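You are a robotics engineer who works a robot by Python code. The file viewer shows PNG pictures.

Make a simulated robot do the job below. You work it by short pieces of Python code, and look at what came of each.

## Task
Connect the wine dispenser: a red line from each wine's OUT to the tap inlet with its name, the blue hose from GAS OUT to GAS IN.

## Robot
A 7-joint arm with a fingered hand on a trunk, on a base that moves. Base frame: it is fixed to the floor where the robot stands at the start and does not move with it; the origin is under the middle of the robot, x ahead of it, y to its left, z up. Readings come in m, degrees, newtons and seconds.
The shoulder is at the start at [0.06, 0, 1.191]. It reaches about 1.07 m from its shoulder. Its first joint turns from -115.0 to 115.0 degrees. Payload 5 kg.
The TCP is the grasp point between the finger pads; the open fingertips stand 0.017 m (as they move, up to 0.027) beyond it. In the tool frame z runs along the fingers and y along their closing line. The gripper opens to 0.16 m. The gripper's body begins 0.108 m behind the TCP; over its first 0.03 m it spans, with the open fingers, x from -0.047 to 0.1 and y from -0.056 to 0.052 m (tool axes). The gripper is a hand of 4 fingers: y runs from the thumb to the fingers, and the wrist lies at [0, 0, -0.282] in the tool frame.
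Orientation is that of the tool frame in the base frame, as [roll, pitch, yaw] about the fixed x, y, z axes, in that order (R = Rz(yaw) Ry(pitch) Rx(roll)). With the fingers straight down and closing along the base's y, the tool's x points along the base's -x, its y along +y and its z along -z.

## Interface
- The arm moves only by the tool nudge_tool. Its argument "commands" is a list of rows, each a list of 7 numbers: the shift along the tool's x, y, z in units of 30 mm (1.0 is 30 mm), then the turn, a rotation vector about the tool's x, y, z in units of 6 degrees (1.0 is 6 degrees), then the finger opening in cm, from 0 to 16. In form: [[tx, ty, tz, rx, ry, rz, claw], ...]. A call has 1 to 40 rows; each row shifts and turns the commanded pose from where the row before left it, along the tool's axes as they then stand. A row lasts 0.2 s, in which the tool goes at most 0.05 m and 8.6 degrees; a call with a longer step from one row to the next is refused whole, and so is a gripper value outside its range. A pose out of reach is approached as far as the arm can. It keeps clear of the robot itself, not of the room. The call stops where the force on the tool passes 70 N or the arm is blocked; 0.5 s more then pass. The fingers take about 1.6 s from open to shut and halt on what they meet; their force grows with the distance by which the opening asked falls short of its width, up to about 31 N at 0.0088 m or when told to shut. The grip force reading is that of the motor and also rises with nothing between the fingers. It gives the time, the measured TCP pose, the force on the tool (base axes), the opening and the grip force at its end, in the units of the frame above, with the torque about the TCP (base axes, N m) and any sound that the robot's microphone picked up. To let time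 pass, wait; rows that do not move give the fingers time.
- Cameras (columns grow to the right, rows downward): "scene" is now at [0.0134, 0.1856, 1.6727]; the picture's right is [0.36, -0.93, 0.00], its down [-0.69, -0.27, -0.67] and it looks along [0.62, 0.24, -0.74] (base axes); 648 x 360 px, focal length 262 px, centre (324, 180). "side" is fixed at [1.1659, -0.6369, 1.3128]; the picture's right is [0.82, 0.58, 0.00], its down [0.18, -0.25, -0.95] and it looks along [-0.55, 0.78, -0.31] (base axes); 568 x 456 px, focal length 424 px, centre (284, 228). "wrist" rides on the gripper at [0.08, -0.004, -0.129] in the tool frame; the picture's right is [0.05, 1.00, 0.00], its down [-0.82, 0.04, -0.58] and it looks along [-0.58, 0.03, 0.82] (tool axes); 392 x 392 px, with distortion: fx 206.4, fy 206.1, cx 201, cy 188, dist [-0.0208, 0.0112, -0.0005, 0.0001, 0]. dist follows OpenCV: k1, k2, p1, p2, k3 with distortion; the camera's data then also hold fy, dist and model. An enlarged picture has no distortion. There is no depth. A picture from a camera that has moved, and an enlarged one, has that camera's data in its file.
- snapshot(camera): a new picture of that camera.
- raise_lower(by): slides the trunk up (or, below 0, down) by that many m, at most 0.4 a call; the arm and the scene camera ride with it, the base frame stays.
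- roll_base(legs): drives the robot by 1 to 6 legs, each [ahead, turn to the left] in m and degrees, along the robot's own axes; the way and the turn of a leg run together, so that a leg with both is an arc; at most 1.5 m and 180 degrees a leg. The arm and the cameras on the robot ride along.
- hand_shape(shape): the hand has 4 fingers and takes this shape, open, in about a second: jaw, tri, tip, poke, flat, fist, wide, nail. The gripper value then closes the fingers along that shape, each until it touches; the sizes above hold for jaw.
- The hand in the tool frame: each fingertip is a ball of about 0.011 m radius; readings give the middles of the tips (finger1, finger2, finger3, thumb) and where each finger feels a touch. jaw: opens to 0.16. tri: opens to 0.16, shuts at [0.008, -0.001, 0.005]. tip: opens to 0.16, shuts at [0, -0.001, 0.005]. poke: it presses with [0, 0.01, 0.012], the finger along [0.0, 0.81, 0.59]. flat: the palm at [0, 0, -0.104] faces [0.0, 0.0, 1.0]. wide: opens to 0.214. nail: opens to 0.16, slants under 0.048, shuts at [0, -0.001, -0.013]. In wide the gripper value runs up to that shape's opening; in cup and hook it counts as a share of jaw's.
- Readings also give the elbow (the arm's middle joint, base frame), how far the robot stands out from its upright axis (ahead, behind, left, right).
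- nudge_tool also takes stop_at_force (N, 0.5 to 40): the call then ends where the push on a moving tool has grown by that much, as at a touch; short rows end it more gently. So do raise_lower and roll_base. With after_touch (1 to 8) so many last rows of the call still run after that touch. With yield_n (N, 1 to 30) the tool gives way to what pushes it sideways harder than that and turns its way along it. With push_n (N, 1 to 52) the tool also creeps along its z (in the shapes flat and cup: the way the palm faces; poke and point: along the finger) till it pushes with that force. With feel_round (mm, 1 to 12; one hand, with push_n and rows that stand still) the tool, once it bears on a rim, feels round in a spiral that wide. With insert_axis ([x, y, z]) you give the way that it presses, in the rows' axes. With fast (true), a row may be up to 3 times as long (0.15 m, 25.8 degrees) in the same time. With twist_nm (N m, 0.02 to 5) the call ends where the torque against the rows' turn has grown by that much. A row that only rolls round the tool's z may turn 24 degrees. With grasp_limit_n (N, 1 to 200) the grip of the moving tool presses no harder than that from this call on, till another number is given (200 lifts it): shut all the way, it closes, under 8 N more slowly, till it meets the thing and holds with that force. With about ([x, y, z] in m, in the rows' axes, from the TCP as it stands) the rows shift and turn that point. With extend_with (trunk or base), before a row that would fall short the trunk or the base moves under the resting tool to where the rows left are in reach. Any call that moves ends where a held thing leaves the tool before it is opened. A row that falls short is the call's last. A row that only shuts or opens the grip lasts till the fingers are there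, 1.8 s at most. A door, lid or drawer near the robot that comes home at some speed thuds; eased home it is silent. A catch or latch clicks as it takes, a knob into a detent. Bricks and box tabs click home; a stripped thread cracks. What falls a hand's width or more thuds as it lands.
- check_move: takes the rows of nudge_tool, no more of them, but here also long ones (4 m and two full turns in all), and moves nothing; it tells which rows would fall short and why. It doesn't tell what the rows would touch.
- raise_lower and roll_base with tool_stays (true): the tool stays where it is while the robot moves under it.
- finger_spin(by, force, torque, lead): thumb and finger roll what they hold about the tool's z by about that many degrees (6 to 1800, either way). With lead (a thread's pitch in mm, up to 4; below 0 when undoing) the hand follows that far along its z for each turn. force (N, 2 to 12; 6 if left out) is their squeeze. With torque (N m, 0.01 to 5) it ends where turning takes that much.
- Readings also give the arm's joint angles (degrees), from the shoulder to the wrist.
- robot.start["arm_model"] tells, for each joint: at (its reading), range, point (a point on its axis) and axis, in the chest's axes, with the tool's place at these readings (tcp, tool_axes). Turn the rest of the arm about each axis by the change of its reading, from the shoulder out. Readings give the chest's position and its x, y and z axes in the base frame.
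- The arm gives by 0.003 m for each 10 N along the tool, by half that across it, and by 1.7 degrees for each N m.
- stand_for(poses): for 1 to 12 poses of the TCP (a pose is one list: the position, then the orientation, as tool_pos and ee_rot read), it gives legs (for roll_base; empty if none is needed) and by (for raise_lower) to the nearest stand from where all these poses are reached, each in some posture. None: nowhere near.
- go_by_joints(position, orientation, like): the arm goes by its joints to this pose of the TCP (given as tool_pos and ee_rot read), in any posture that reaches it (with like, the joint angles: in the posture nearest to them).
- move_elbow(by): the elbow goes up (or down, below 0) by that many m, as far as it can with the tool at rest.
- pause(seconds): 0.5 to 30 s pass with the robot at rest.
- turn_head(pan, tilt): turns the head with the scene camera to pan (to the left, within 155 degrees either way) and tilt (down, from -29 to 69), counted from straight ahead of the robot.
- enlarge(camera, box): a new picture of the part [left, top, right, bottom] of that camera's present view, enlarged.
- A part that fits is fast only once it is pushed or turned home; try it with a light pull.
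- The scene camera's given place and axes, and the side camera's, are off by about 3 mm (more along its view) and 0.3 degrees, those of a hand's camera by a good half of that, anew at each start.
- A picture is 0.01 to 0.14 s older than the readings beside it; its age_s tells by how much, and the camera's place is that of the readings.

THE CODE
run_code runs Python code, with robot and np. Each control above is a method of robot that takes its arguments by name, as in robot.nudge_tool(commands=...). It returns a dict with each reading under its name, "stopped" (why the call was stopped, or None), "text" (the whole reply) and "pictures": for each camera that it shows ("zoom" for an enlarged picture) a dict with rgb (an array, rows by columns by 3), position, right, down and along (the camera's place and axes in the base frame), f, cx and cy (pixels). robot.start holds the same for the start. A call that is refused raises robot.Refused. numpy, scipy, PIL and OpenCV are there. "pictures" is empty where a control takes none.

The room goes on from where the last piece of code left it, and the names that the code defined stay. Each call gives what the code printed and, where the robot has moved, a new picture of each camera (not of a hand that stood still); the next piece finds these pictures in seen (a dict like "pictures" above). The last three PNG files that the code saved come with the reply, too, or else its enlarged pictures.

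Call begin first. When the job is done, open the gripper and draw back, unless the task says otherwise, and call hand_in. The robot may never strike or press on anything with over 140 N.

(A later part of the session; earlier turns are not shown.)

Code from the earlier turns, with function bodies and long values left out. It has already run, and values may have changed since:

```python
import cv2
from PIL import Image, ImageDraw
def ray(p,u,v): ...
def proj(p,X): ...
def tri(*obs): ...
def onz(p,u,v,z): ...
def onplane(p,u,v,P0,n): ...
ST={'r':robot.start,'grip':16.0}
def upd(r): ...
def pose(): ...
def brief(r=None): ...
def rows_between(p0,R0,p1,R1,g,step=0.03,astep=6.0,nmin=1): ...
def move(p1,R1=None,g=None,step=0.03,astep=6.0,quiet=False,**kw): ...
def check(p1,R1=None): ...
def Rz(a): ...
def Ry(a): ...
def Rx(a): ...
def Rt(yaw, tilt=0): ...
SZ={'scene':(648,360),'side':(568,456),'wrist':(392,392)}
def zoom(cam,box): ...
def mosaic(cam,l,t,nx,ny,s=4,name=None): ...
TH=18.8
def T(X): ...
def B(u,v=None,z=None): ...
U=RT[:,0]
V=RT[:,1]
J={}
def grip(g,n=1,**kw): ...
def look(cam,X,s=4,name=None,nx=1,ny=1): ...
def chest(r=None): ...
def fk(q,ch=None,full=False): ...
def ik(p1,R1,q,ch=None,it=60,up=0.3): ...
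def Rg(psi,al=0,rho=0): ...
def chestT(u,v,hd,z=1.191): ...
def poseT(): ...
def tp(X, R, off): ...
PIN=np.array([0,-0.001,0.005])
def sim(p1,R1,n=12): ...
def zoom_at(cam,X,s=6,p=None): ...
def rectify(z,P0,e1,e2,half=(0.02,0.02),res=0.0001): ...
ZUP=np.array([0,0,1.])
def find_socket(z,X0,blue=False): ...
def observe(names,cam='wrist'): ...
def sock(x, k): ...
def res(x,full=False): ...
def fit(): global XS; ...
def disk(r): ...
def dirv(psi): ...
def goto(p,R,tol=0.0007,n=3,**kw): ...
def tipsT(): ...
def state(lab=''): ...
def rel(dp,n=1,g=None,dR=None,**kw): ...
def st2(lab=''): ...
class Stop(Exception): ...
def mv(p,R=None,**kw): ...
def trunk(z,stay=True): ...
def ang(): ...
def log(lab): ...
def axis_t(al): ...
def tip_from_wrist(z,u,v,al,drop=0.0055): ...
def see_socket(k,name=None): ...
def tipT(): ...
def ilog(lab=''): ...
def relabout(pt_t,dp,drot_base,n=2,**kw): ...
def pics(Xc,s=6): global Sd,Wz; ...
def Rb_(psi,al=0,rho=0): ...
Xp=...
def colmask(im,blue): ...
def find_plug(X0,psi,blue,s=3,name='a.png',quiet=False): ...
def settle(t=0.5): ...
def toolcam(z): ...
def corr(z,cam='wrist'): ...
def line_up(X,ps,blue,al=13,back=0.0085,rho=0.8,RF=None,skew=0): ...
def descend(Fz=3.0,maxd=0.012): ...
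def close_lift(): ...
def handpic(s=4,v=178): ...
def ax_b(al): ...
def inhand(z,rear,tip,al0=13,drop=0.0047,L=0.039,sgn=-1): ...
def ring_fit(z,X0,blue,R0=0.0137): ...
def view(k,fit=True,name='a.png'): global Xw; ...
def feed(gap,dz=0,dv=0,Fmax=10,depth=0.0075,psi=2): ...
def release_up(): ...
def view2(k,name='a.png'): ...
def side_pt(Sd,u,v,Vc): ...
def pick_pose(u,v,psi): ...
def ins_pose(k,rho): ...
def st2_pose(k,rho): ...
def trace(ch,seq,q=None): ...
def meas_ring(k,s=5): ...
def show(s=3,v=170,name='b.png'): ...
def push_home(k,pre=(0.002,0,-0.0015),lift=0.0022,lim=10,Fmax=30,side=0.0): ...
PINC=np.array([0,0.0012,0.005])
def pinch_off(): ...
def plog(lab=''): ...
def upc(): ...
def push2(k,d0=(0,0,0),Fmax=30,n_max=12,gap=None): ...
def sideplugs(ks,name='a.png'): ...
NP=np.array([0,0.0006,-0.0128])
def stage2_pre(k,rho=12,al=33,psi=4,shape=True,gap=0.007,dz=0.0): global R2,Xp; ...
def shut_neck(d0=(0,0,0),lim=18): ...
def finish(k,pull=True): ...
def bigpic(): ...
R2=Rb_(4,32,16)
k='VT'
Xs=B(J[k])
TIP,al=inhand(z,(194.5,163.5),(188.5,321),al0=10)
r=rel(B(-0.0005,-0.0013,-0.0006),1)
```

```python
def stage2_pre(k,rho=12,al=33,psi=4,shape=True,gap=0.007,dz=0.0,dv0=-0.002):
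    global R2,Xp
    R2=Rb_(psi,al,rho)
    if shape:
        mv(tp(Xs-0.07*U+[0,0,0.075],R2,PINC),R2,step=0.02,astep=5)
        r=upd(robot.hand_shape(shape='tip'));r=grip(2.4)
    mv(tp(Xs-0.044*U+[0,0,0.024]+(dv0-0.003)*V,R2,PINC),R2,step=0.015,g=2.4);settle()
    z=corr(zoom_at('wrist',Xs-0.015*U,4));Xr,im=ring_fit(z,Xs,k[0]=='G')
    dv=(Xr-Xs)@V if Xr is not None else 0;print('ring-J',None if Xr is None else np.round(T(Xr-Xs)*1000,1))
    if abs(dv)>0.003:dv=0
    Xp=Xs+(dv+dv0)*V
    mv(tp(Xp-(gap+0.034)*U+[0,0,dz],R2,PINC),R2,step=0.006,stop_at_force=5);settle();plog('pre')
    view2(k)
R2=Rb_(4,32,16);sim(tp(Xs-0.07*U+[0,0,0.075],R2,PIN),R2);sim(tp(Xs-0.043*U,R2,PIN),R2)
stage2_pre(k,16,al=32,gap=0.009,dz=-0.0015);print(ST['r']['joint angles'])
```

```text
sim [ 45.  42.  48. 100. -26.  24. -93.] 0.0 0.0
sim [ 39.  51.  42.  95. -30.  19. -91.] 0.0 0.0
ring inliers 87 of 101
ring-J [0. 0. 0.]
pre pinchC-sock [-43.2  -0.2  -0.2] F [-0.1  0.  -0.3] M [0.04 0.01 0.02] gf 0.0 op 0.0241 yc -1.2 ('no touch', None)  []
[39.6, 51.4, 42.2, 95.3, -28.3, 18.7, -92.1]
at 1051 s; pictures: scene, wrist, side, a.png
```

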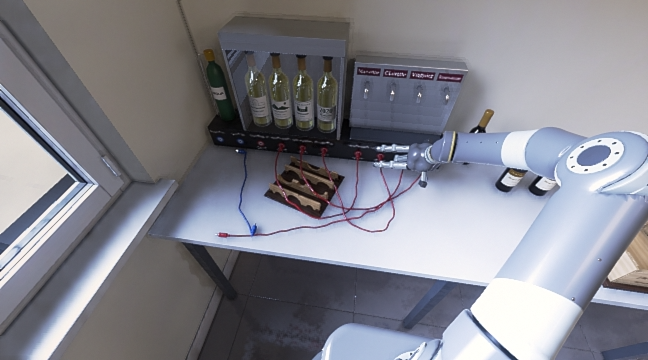

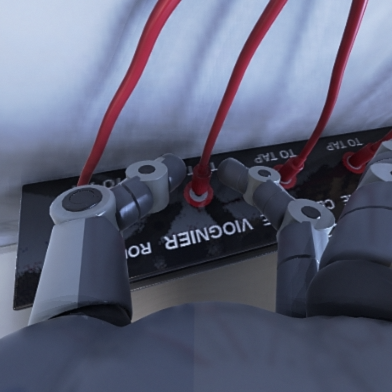

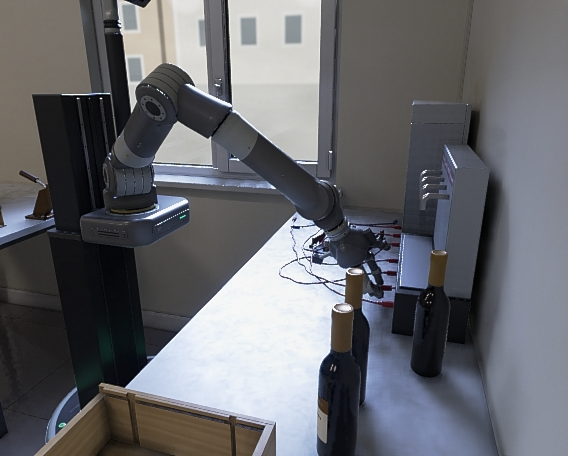

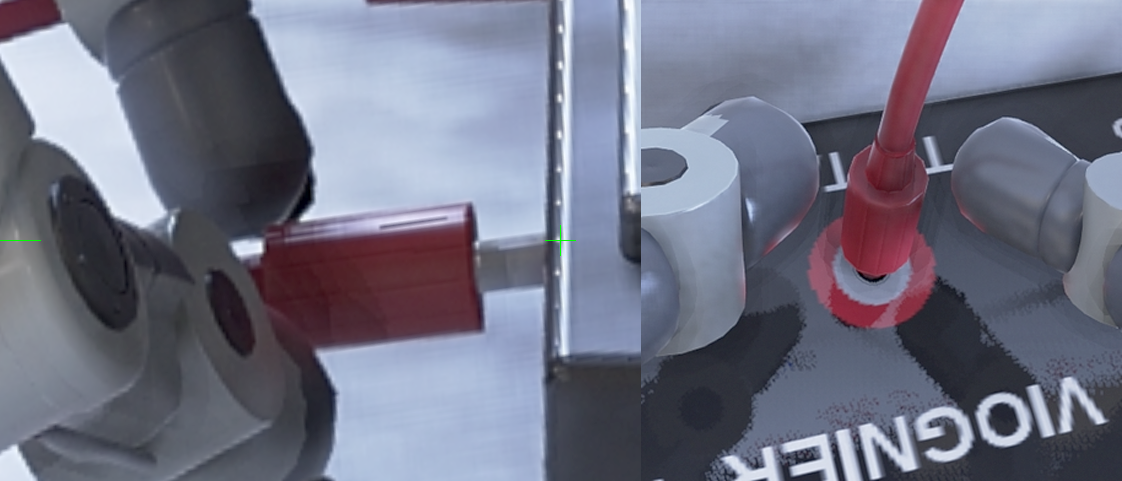

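```python
shut_neck((0,0.0008,-0.0025))
r=rel(B(0.0008,0.0,0.0036),2);settle();plog('level');print(upc()[0]);view2(k)
```

```text
shut pinchC-sock [-44.5   0.1  -4.7] F [-2.6  0.6  0.4] M [-0.04  0.   -0.01] gf 10.3 op 0.0079 yc -2.7 [([-3.9, -6.1, 2.5], 37), ([-5.8, 7.6, 4.2], 43)]  []
   up -0.33 [1.0, -1.4, -0.1, -0.8, -0.1, -0.6]
firm pinchC-sock [-44.6  -0.1  -4.8] F [-3.4  0.3 -0. ] M [-0.01  0.01  0.01] gf 18.2 op 0.0074 yc -2.1 [([-3.1, -6.8, 3.0], 32), ([-3.4, 7.4, 2.2], 29)]  []
level pinchC-sock [-44.4   0.   -1.7] F [-3.5 -0.  -1. ] M [ 0.02  0.05 -0.01] gf 18.7 op 0.0076 yc -2.1 [([-2.3, -7.3, 2.3], 24), ([-4.2, 7.2, 3.3], 37)]  []
[-0.8, -0.7]
at 1057 s; pictures: scene, wrist, side, a.png
```

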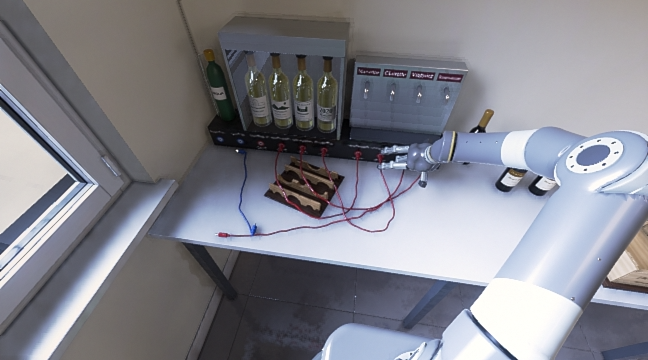

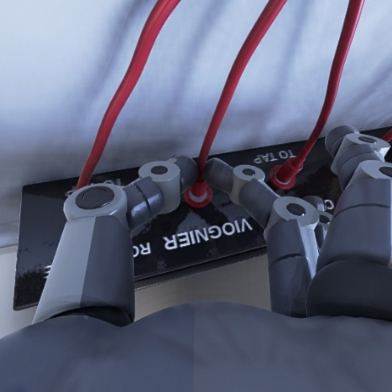

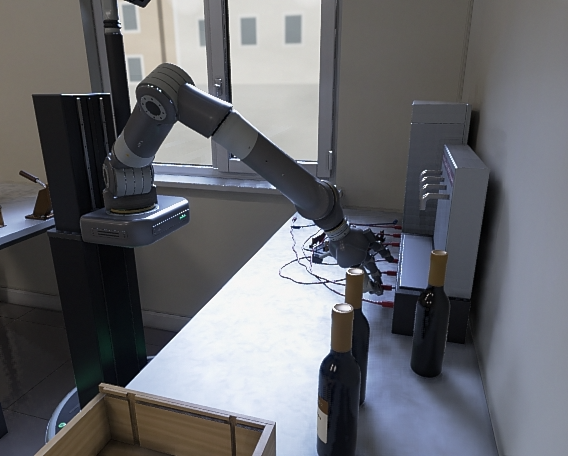

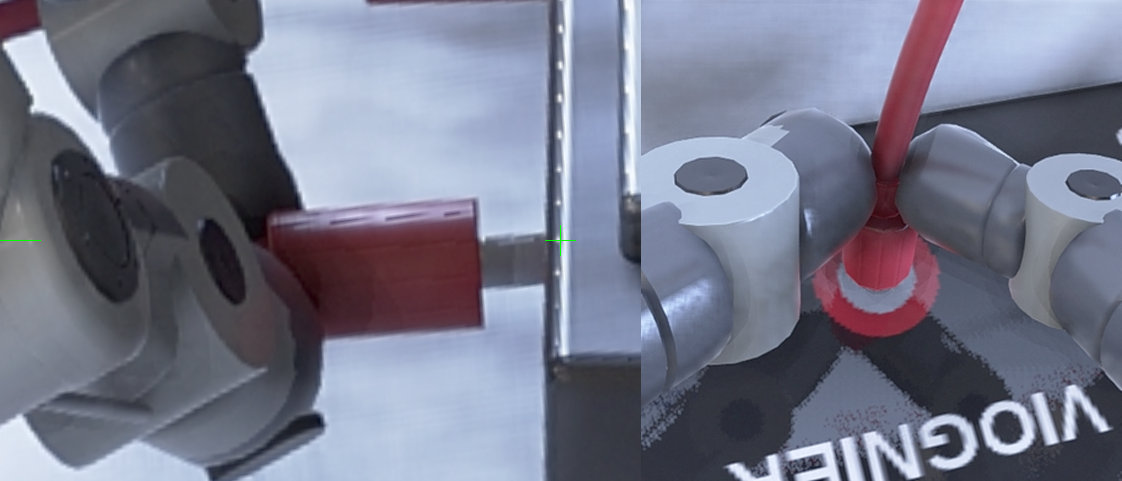

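```python
push2(k,(0,0.0,0.002),gap=0.0085,Fmax=26)
```

```text
0 pinchC-sock [-42.3  -0.9   0.7] F [-3.2 -1.3 -0.9] M [-0.02  0.04 -0.05] gf 17.8 op 0.0077 yc -2.1 [([-1.6, -7.5, 0.4], 12), ([-2.0, 8.0, 4.0], 29)]  []
   up [0.5, -2.4] adv 2.7
1 pinchC-sock [-41.6  -1.1   2.5] F [-5.8 -0.5 -0.7] M [ 0.01  0.07 -0.03] gf 18.1 op 0.0077 yc -2.1 [([-2.7, -7.4, 3.2], 30), ([-4.5, 6.8, 2.6], 37)]  []
   up [-1.4, 0.1] adv 3.4
2 pinchC-sock [-41.3  -0.5   2.1] F [-10.9   0.   -1.6] M [-0.01  0.08 -0.06] gf 18.0 op 0.0078 yc -2.1 [([-2.6, -7.4, 2.8], 27), ([-3.7, 6.4, 3.1], 37)]  []
   up [-1.1, -0.8] adv 3.7
3 pinchC-sock [-39.7  -0.9  -0.1] F [-13.2  -0.7  -0.1] M [-0.03  0.07 -0.03] gf 17.8 op 0.008 yc -2.1 [([-2.6, -6.7, 2.0], 26), ([-3.3, 6.4, 4.0], 39)]  []
   up [-0.4, -1.8] adv 5.3
4 pinchC-sock [-38.6  -0.4  -0.1] F [-16.3   0.1   0.1] M [-0.    0.05 -0.07] gf 17.8 op 0.0079 yc -2.1 [([-2.9, -6.6, 2.1], 28), ([-3.7, 6.6, 3.4], 37)]  []
   up [-0.3, -1.0] adv 6.5
5 pinchC-sock [-34.8  -0.7  -0. ] F [-10.6  -0.8   0.8] M [-0.02  0.06 -0.05] gf 17.7 op 0.0079 yc -2.1 [([-2.6, -6.8, 2.9], 30), ([-3.4, 7.3, 2.8], 31)]  []
   up [-1.2, -0.7] adv 10.3
6 pinchC-sock [-34.5  -0.7   0.4] F [-15.8   0.3  -0.3] M [ 0.03  0.11 -0.09] gf 18.1 op 0.0078 yc -2.1 [([-2.9, -6.8, 2.4], 29), ([-3.8, 6.1, 3.6], 41)]  []
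   up [-0.6, -1.2] adv 10.6
7 pinchC-sock [-34.2  -0.7   0.3] F [-19.1  -1.3   0.2] M [ 0.03  0.11 -0.11] gf 17.5 op 0.0079 yc -2.1 [([-2.0, -6.4, 2.4], 26), ([-4.7, 7.3, 3.2], 38)]  []
   up [-1.1, -0.4] adv 10.8
at 1061 s; pictures: scene, wrist, side, a.png
```

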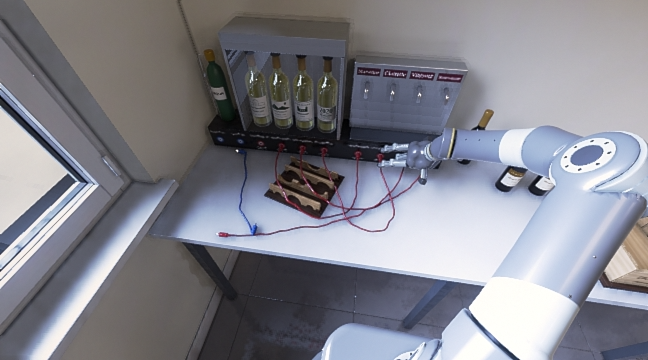

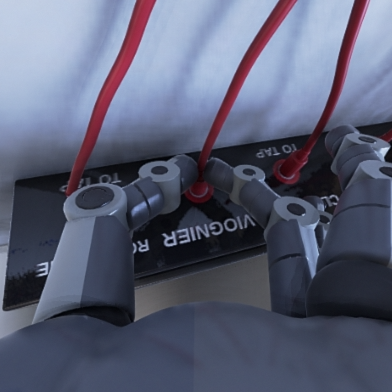

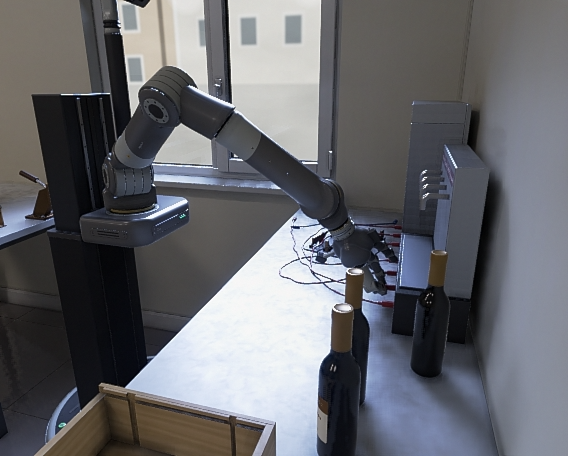

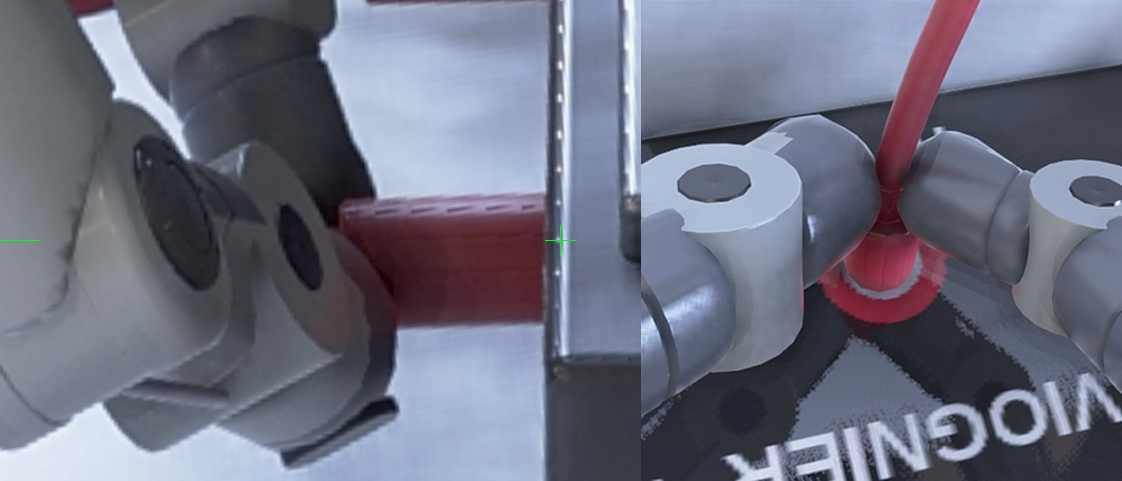

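```python
finish(k);sideplugs(['RT','VT','CT'],'b.png')
R=Rb_(0,8,3);p1=tp(B(0.66,0.10,1.02),R,PIN);sim(p1,R);mv(p1,R,step=0.02)
r=upd(robot.hand_shape(shape='nail'));r=grip(2.5)
mv(B(0.60,0.36,1.12),Rb_(0,5));brief()
def basepos(r):
    x=r['robot x, y, heading'];print(r['stopped'],r['joint angles'],np.round(T(np.r_[x[:2],0]),3),round(x[2]-TH,1))
r=upd(robot.roll_base(legs=[[0,float(TH+89.5-ST['r']['robot x, y, heading'][2])]],tool_stays=True));basepos(r)
if not r['stopped']:
    r=upd(robot.roll_base(legs=[[0.30,0]],tool_stays=True));basepos(r)
if not r['stopped']:
    r=upd(robot.roll_base(legs=[[0,float(TH-r['robot x, y, heading'][2])]],tool_stays=True));basepos(r)
```

```text
pull pinchC-sock [-35.1  -0.6   1.3] F [ 2.6 -0.  -0.7] M [ 0.02  0.02 -0.08] gf 18.2 op 0.0079 yc -2.1 [([-0.5, -7.2, 1.0], 9), ([-2.3, 7.1, 2.9], 28)]  []
sim [ 36.  18.  49. 104. -33.  66. -90.] 0.0 0.0
{'stopped': None, 'tool_pos': [0.4532, 0.5334, 1.12], 'ee_rot': [-180.0, 4.8, -161.4], 'ft_force': [0.2, 0.3, -0.6], 'wrist_torque': [-0.01, 0.01, 0.01], 'opening': 0.0253, 'gripper_force': 0.1, 'joint angles': [1.9, 23.7, 51.6, 84.3, -50.1, 93.0, -68.1], 'elbow': [0.2664, 0.1681, 1.426]}
None [72.6, 20.4, 12.2, 79.9, -33.5, 90.4, -87.0] [0.07  0.047 0.   ] 89.9
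None [94.3, 11.4, -1.4, 91.6, -23.9, 85.5, -121.1] [0.068 0.351 0.   ] 90.1
None [34.6, 2.8, 37.6, 102.9, -26.0, 82.7, -110.7] [0.067 0.348 0.   ] -1.9
at 1110 s; pictures: scene, wrist, side, b.png
```

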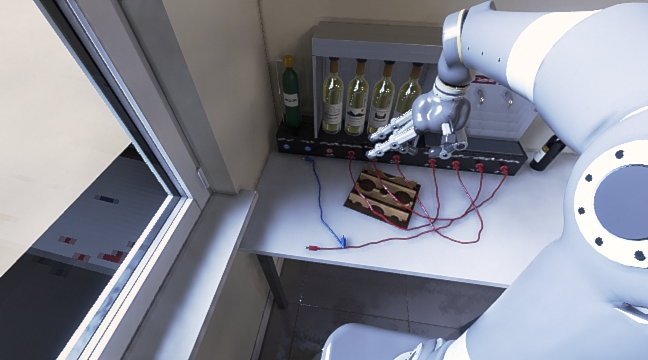

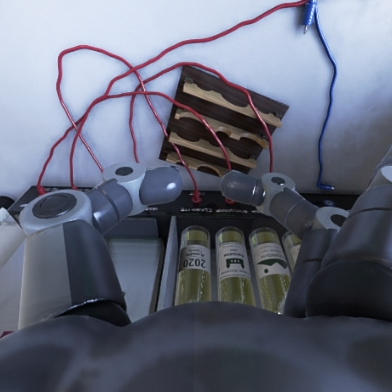

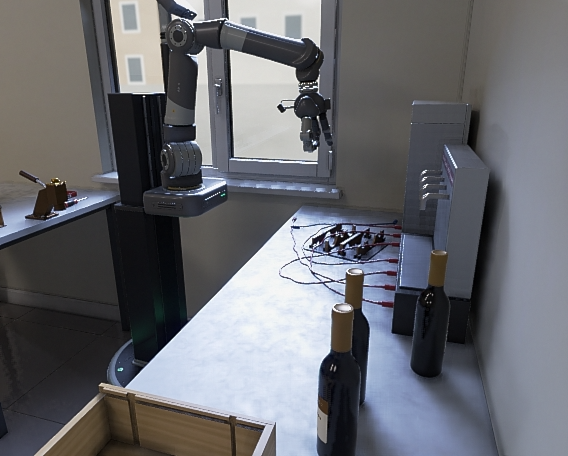

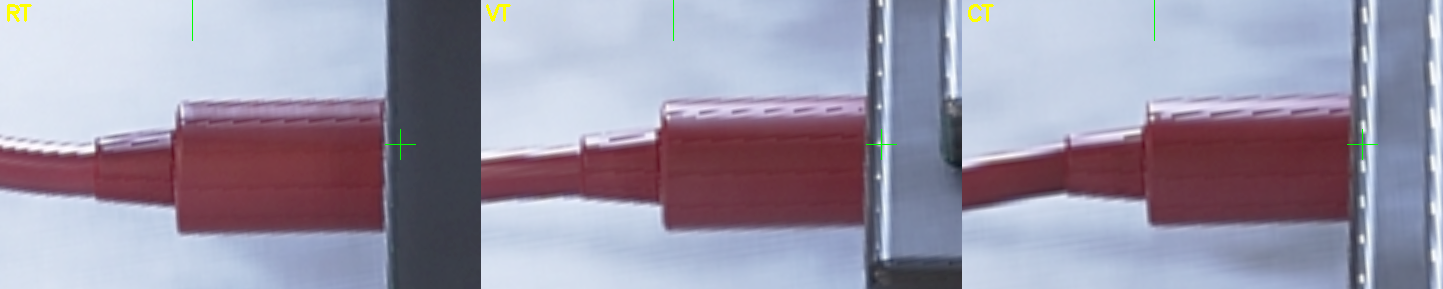

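```python
ims=[];MEAS={}
R=Rb_(0,17);mv(tp(B(0.72,0.55,0.98),R,NP),R)
for k,v,h,rho in [('VO',0.609,0.915,0),('GI',0.699,0.915,0),('GO',0.715,0.90,25)]:
    R=Rb_(0,17,rho);mv(tp(B(0.78,v if rho==0 else 0.715,h),R,NP),R);settle();X,im=meas_ring(k,3);ims.append(im);print(k,X,None if X is None else np.round((X-J[k])*1000,1),ST['r']['joint angles']);MEAS[k]=X
Image.fromarray(np.hstack(ims)).save('a.png');brief()
```

```text
ring inliers 101 of 101
ring inliers 101 of 101
VO [0.8922 0.6093 0.8403] [ 0.6  0.3 -0. ] [-6.5, 43.3, 30.0, 83.3, -52.8, 55.3, -56.1]
ring inliers 101 of 101
ring inliers 101 of 101
GI [0.8918 0.6987 0.8403] [ 0.3 -0.4 -0. ] [-16.2, 49.2, 29.5, 72.0, -56.3, 63.0, -53.8]
GO None None [2.1, 50.9, 43.7, 84.5, -41.8, 35.4, -50.9]
{'stopped': None, 'tool_pos': [0.5123, 0.9329, 0.8889], 'ee_rot': [154.3, 15.4, -168.4], 'ft_force': [-0.7, -0.3, 0.4], 'wrist_torque': [0.01, -0.02, 0.03], 'opening': 0.0253, 'gripper_force': 0.1, 'joint angles': [2.1, 50.9, 43.7, 84.5, -41.8, 35.4, -50.9], 'elbow': [0.3109, 0.4816, 1.3022]}
at 1117 s; pictures: scene, wrist, side, a.png
```

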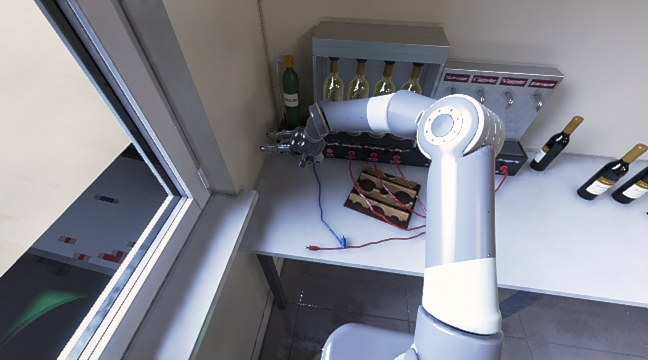

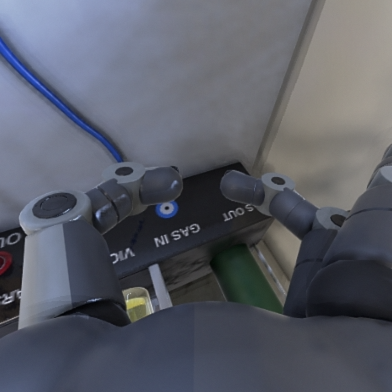

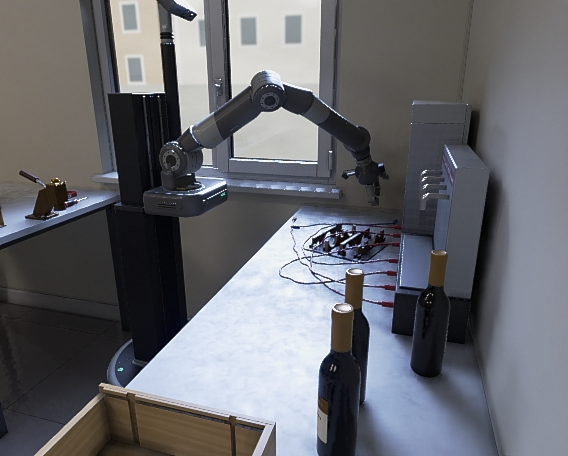

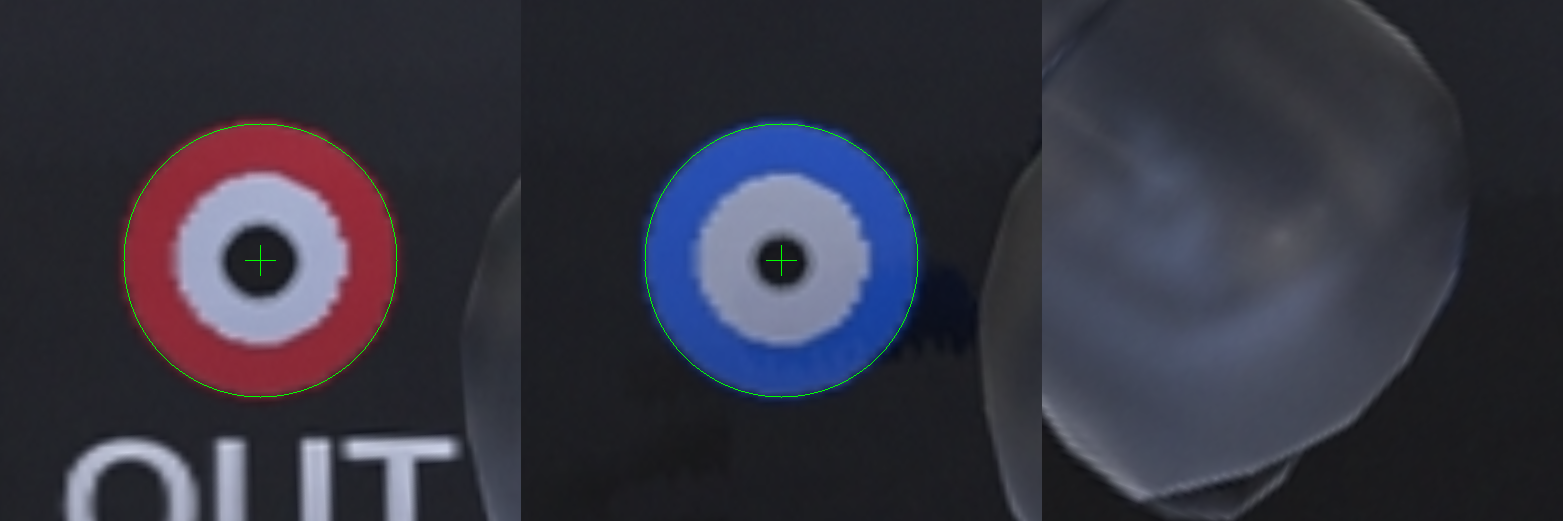

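```python
for g in (1.6,1.0,0.5,0.0):
    r=grip(g,2);print(g,r['opening'],r['gripper_force'],r['fingertips'])
AXP=NP+np.array([0,0,0.0047])
Rgo=Rb_(3,14,50);p1=tp(B(0.79,0.765,0.87),Rgo,AXP);sim(p1,Rgo)
mv(p1,Rgo,step=0.015,astep=4,stop_at_force=5);settle();brief();print(np.round(tipsT(),4))
def axT():
    p,R=pose();return T(p+R@AXP)
r=rel(0.036*V,12,stop_at_force=2.5);print('wall?',axT(),r['ft_force'],r.get('touch'),np.round(tipsT(),4))
r=rel(-0.012*V,2)
```

```text
1.6 0.0147 0.1 [[0.0298, 0.1196, -0.0118], [0.0001, 0.0171, -0.0124], [-0.0295, 0.1236, -0.0143], [-0.0005, -0.0204, -0.0141]]
1.0 0.0091 0.2 [[0.03, 0.1228, -0.0128], [0.0001, 0.014, -0.0116], [-0.0301, 0.1229, -0.0141], [0.0005, -0.0171, -0.014]]
0.5 0.0054 0.0 [[0.0301, 0.121, -0.0114], [-0.0003, 0.0137, -0.0118], [-0.0302, 0.1214, -0.0117], [0.0, -0.0149, -0.0141]]
0.0 0.0 31.1 [[0.0296, 0.1138, -0.006], [0.0001, 0.0066, -0.0141], [-0.0295, 0.1133, -0.0051], [0.0004, -0.0095, -0.0162]]
sim [ 15.  73.  64.  82. -35.  27. -68.] 0.0 0.0
{'stopped': None, 'tool_pos': [0.5023, 0.9837, 0.8658], 'ee_rot': [128.9, 9.0, -169.1], 'ft_force': [0.1, -0.4, -0.7], 'wrist_torque': [0.03, 0.0, -0.01], 'opening': 0.0, 'gripper_force': 31.1, 'joint angles': [15.8, 73.4, 64.0, 82.0, -34.5, 26.4, -68.4], 'elbow': [0.3829, 0.4155, 1.174]}
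[[0.7607 0.8374 0.9314]
 [0.7893 0.7629 0.8796]
 [0.8194 0.8291 0.9402]
 [0.7891 0.7511 0.8685]]
STOP stopped in row 11: the force on the tool changed by as much as was asked; the commanded pose now lies on the row's line, as far along as the tool got
wall? [0.7892 0.7925 0.8703] [0.9, 0.2, -0.7] [[0.0375, 0.1048, 0.012], None, None, None] [[0.7591 0.8669 0.9295]
 [0.7876 0.7917 0.8786]
 [0.8174 0.8579 0.9393]
 [0.7875 0.7799 0.8675]]
at 1128 s; pictures: scene, wrist, side
```

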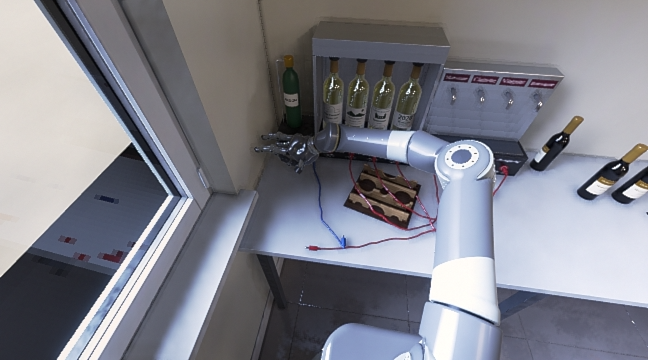

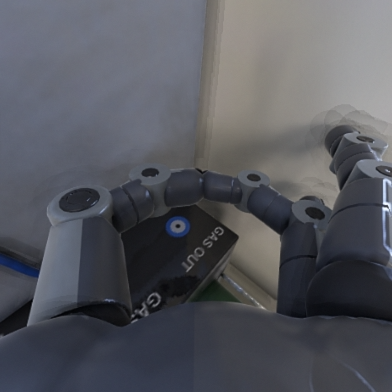

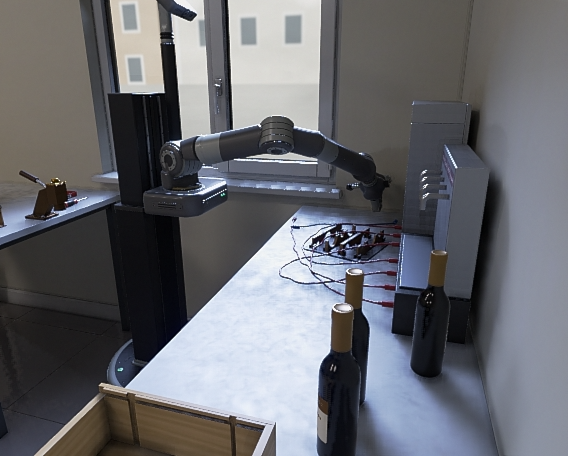

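```python
r=rel([0,0,-0.02],3,stop_at_force=3)
if not r['stopped']:r=rel([0,0,-0.018],9,stop_at_force=2.5)
print('table?',axT(),r['ft_force'],r.get('touch'),r['fingertips']);brief()
r=rel([0,0,0.03],3);r=grip(2.5)
```

```text
STOP stopped in row 9: the force on the tool changed by as much as was asked; the commanded pose now lies on the row's line, as far along as the tool got
table? [0.7904 0.7805 0.8346] [0.0, 0.0, 0.7] [None, None, None, [0.0022, -0.0719, -0.042]] [[0.0297, 0.0952, 0.0041], [0.0001, 0.0066, -0.0141], [-0.0298, 0.0944, 0.0046], [0.0004, -0.0095, -0.0162]]
{'stopped': "stopped in row 9: the force on the tool changed by as much as was asked; the commanded pose now lies on the row's line, as far along as the tool got", 'tool_pos': [0.4964, 0.9996, 0.8291], 'ee_rot': [128.9, 8.9, -169.0], 'ft_force': [0.0, 0.0, 0.7], 'wrist_torque': [-0.06, -0.03, 0.01], 'opening': 0.0, 'gripper_force': 30.3, 'joint angles': [12.9, 76.7, 62.2, 79.5, -34.8, 24.2, -68.6], 'elbow': [0.3871, 0.4334, 1.1505]}
at 1134 s; pictures: scene, wrist, side
```

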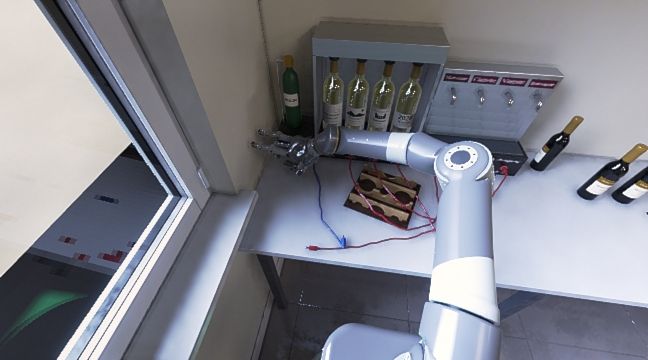

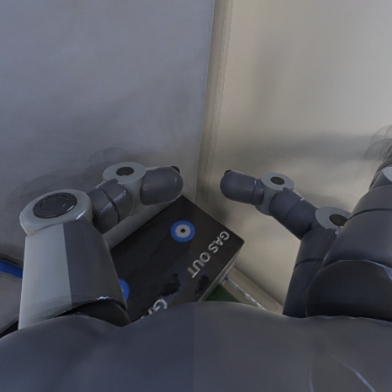

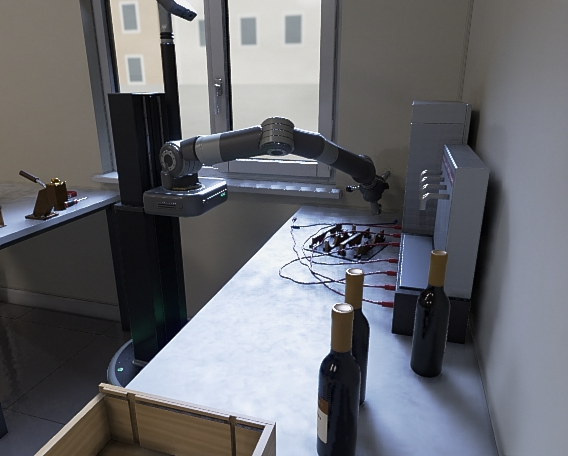

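```python
X,im=meas_ring('GO',3);print(X,None if X is None else np.round((X-J['GO'])*1000,1))
R=Rb_(0,10,15);p1=tp(B(0.74,0.66,0.98),R,NP);sim(p1,R);mv(p1,R)
R=Rb_(0,0,0);p1=tp(B(0.62,0.60,1.05),R,NP);sim(p1,R);mv(p1,R);settle();brief()
def topmap(u0=0.42,u1=0.90,v0=0.35,v1=0.88,cam='scene',s=4,name='a.png',res=0.0005):
    p=robot.snapshot(camera=cam)['pictures'][cam];W,H=SZ[cam]
    c=np.array([proj(p,B(u,v,0.805)) for u in (u0,u1) for v in (v0,v1)]);l,t=np.maximum(c.min(0),0);r_,b_=np.minimum(c.max(0),[W,H])
    nx=int(np.ceil((r_-l)/(W/s)));ny=int(np.ceil((b_-t)/(H/s)));l=min(l,W-nx*W/s);t=min(t,H-ny*H/s)
    z=corr(mosaic(cam,l,t,nx,ny,s),cam) if cam=='wrist' else mosaic(cam,l,t,nx,ny,s)
    im,_=rectify(z,B((u0+u1)/2,(v0+v1)/2,0.805),-V,-U,((v1-v0)/2,(u1-u0)/2),res);im=np.clip((im/255.)**0.75*255,0,255).astype('u1').copy()
    for u in np.arange(np.ceil(u0*20)/20,u1,0.05):y=int((u1-u)/res);cv2.line(im,(0,y),(12,y),(255,255,0),1);cv2.putText(im,'%.2f'%u,(14,y+4),0,0.4,(255,255,0),1)
    for v in np.arange(np.ceil(v0*20)/20,v1,0.05):x=int((v1-v)/res);cv2.line(im,(x,0),(x,12),(255,255,0),1);cv2.putText(im,'%.2f'%v,(x-14,26),0,0.4,(255,255,0),1)
    for u in np.arange(np.ceil(u0*20)/20,u1,0.05):
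        for v in np.arange(np.ceil(v0*20)/20,v1,0.05):cv2.circle(im,(int((v1-v)/res),int((u1-u)/res)),1,(0,200,0),-1)
    Image.fromarray(im).save(name);return z
z=topmap(cam='wrist',s=3)
```

```text
ring inliers 101 of 101
ring inliers 101 of 101
[0.8913 0.7881 0.8403] [-0.  -1.1 -0. ]
sim [  6.  42.  48.  84. -44.  59. -62.] 0.0 0.0
sim [  7.  27.  48.  92. -45.  84. -71.] 0.0 0.0
{'stopped': None, 'tool_pos': [0.395, 0.7681, 1.036], 'ee_rot': [-179.9, -0.2, -161.2], 'ft_force': [0.3, 0.3, 0.2], 'wrist_torque': [-0.05, 0.0, -0.02], 'opening': 0.0245, 'gripper_force': 0.2, 'joint angles': [6.3, 27.2, 47.3, 91.2, -45.2, 84.2, -71.4], 'elbow': [0.2026, 0.4364, 1.4107]}
at 1138 s; pictures: scene, wrist, side, a.png
```

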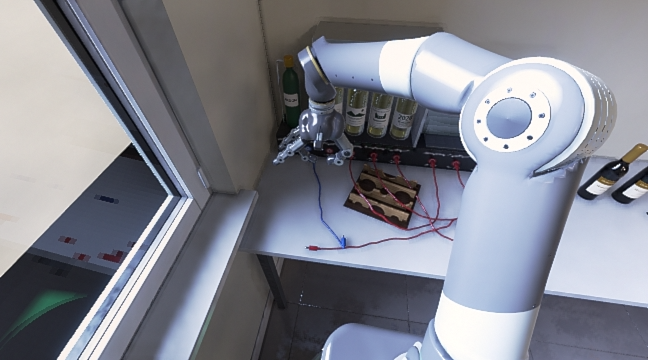

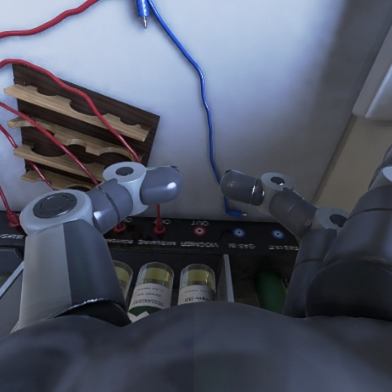

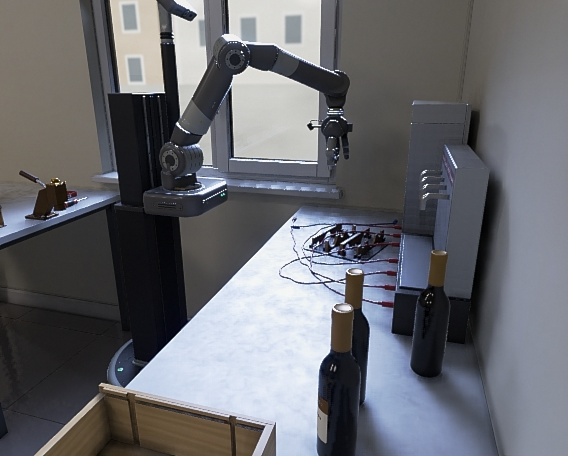

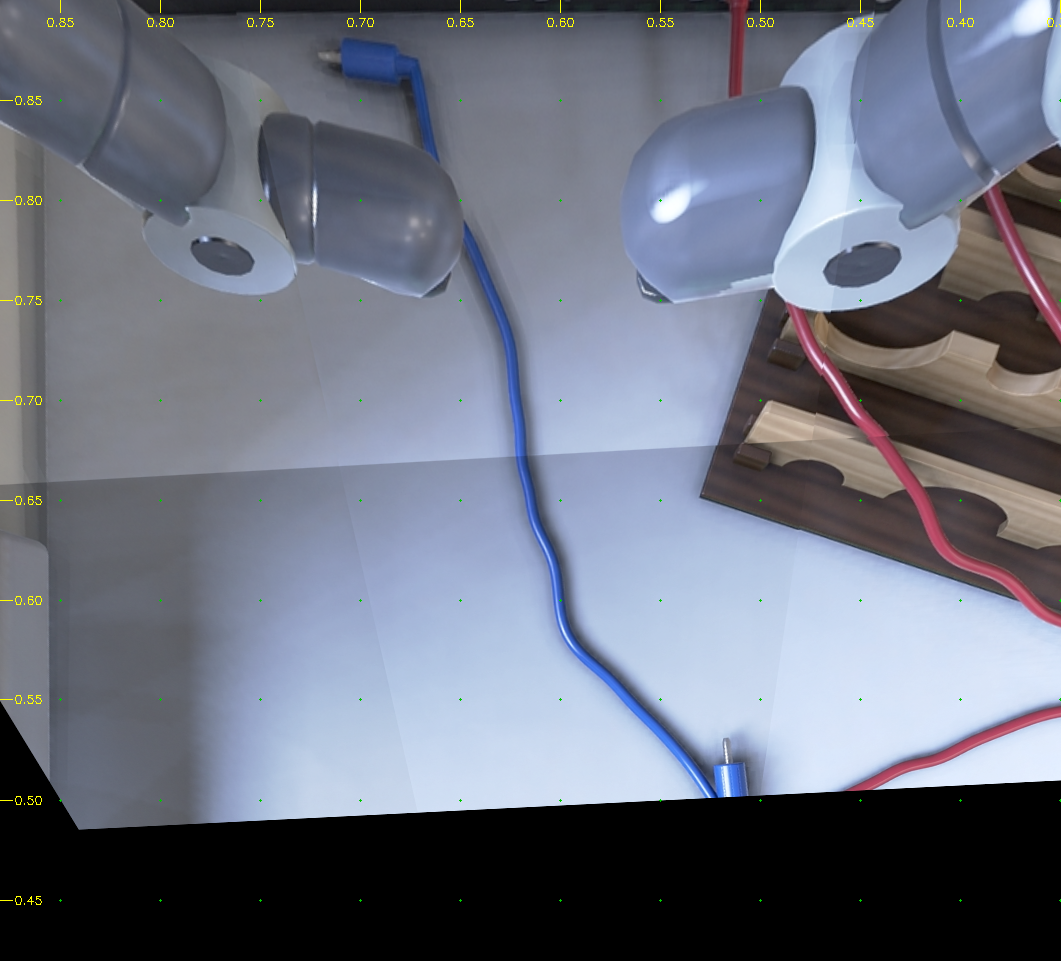

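```python
J['GO']=np.array([0.8914,0.7885,0.8403]);J['GI']=np.array([0.8916,0.6988,0.8403])
R=Rb_(12,14,1.1);p1=tp(B(0.822,0.662,0.90),R,NP);sim(p1,R);mv(p1,R)
mv(tp(B(0.822,0.662,0.835),R,NP),R,step=0.012,stop_at_force=5);settle();brief()
def localmap(Xc,psi,h=(0.05,0.05),s=2,name='a.png',res=0.000125,zc=0.8027):
    z=corr(zoom_at('wrist',Xc,s));a=dirv(psi);rt=np.cross(a,ZUP);X0=np.array([Xc[0],Xc[1],zc]);im,_=rectify(z,X0,rt,-a,h,res);im=np.clip((im/255.)**0.7*255,0,255).astype('u1').copy()
    cx,cy=int(h[0]/res),int(h[1]/res);cv2.drawMarker(im,(cx,cy),(0,255,0),cv2.MARKER_CROSS,40,1)
    for i in range(-20,21):
        for j in range(-20,21):cv2.circle(im,(cx+int(i*0.01/res),cy+int(j*0.01/res)),1,(255,255,0),-1)
    Image.fromarray(im).save(name);return z
p,R=pose();z=localmap(p+R@NP,12)
```

```text
sim [ -7.  56.  39.  65. -60.  67. -74.] 0.0 0.0
{'stopped': None, 'tool_pos': [0.5681, 0.8936, 0.8214], 'ee_rot': [178.9, 14.4, -149.2], 'ft_force': [-0.7, 0.3, -0.6], 'wrist_torque': [0.02, 0.03, 0.01], 'opening': 0.0245, 'gripper_force': 0.2, 'joint angles': [-7.1, 61.0, 37.8, 66.7, -61.1, 59.7, -69.5], 'elbow': [0.3208, 0.5355, 1.2378]}
at 1144 s; pictures: scene, wrist, side, a.png
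```

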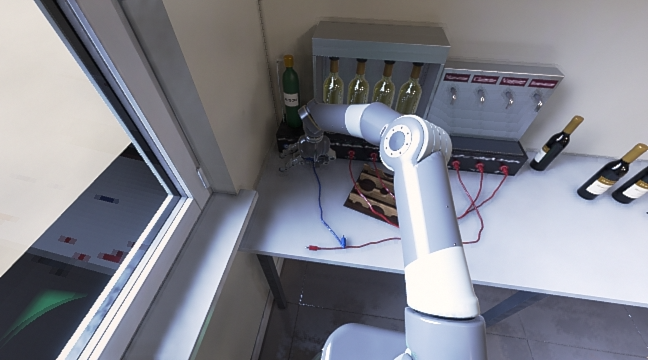

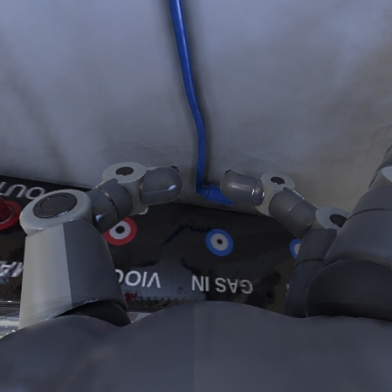

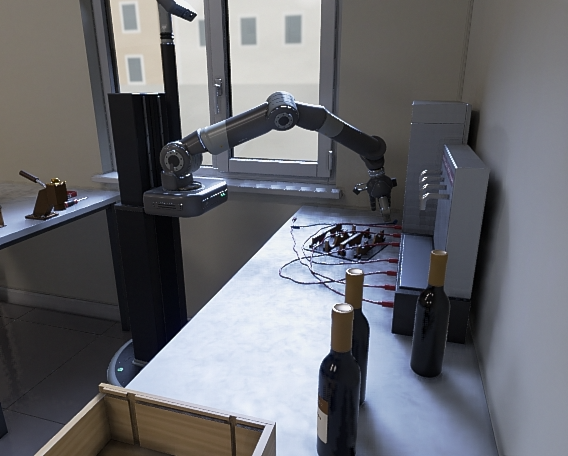

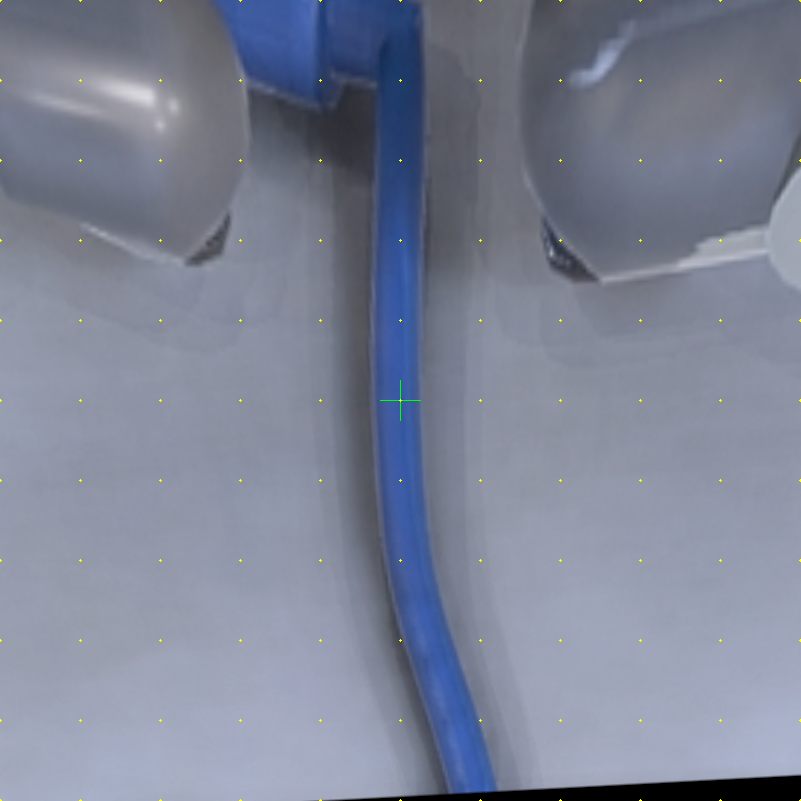

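```python
p,R=pose();c=p+R@NP
r=rel(0.006*dirv(12)+[0,0,0.8185-c[2]],3,g=2.0);descend(3.0)
r=grip(0,grasp_limit_n=8)
for i in range(4):
    if r['gripper_force']>3 and r['opening']<0.008:break
    r=grip(0,2)
log('shut');r=rel([0,0,0.012],2);log('lift');z=show(3,170,'b.png')
r=rel(B(-0.03,0.012,0),5);log('drag');z=show(2,150,'a.png')
```

```text
down F [0.1, -0.8, 3.8] op 0.0209 gf 0.0 z [10.5 12.  21.8 13.4] tips [0.0007, 0.0201, -0.0119] [-0.0004, -0.0228, -0.0141] touch [[0.0335, 0.1248, -0.0046], None, None, [0.0089, -0.0143, -0.0019]]
shut t 1149.6 op 0.0 gf 7.8 F [-2.4, 2.2, 5.7] [12.3 14.9] ('no touch', [[0.0318, 0.1194, -0.0013], None, None, None])
lift t 1150.6 op 0.0 gf 7.7 F [-0.9, 2.1, 2.6] [20.3 23.1] ('no touch', [[0.0327, 0.1099, 0.0049], None, None, None])
drag t 1152.2 op 0.0 gf 8.5 F [2.5, 1.8, 6.4] [23.1 25.7] ('no touch', [[0.0324, 0.1011, 0.0089], None, None, None])
at 1152 s; pictures: scene, wrist, side, b.png, a.png
```

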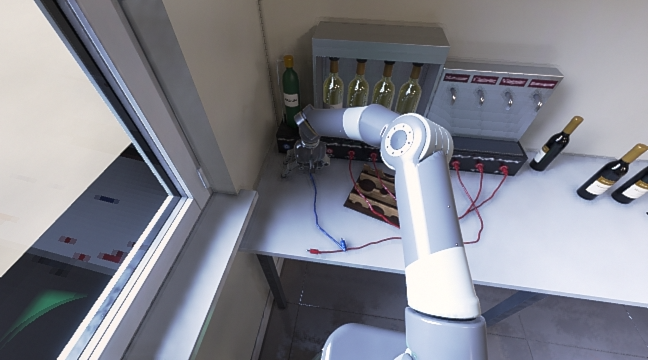

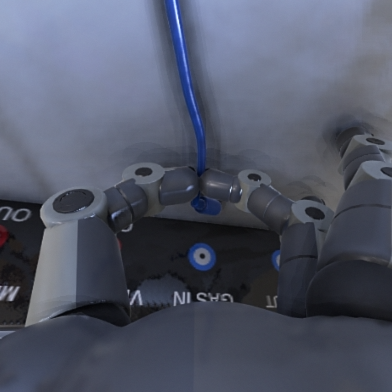

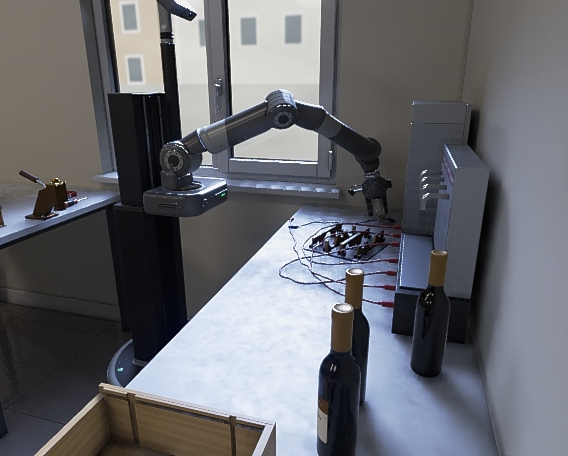

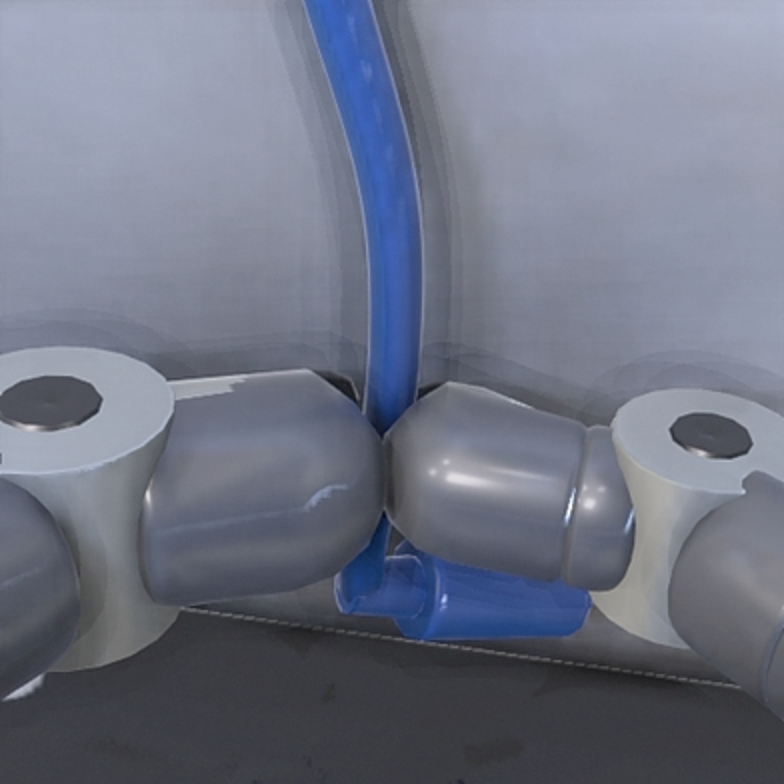

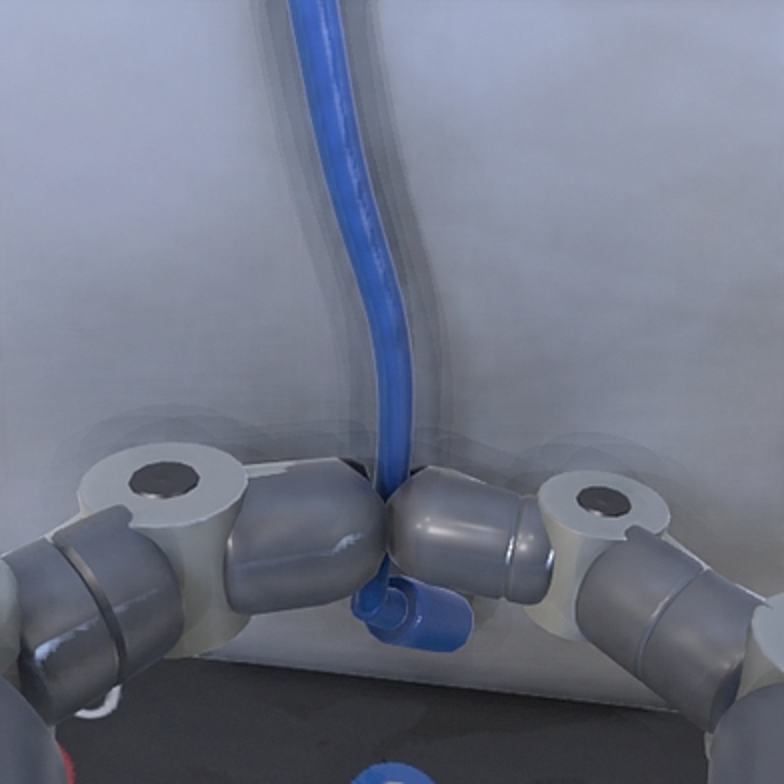

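```python
r=rel(B(0,0.01,0.02),3);log('up')
z=topmap(0.40,0.80,0.40,0.80,'scene',4)
```

```text
up t 1153.7 op 0.0 gf 3.5 F [0.8, -0.1, -0.8] [38.2 42.2] ('no touch', None)
at 1154 s; pictures: scene, wrist, side, a.png
```

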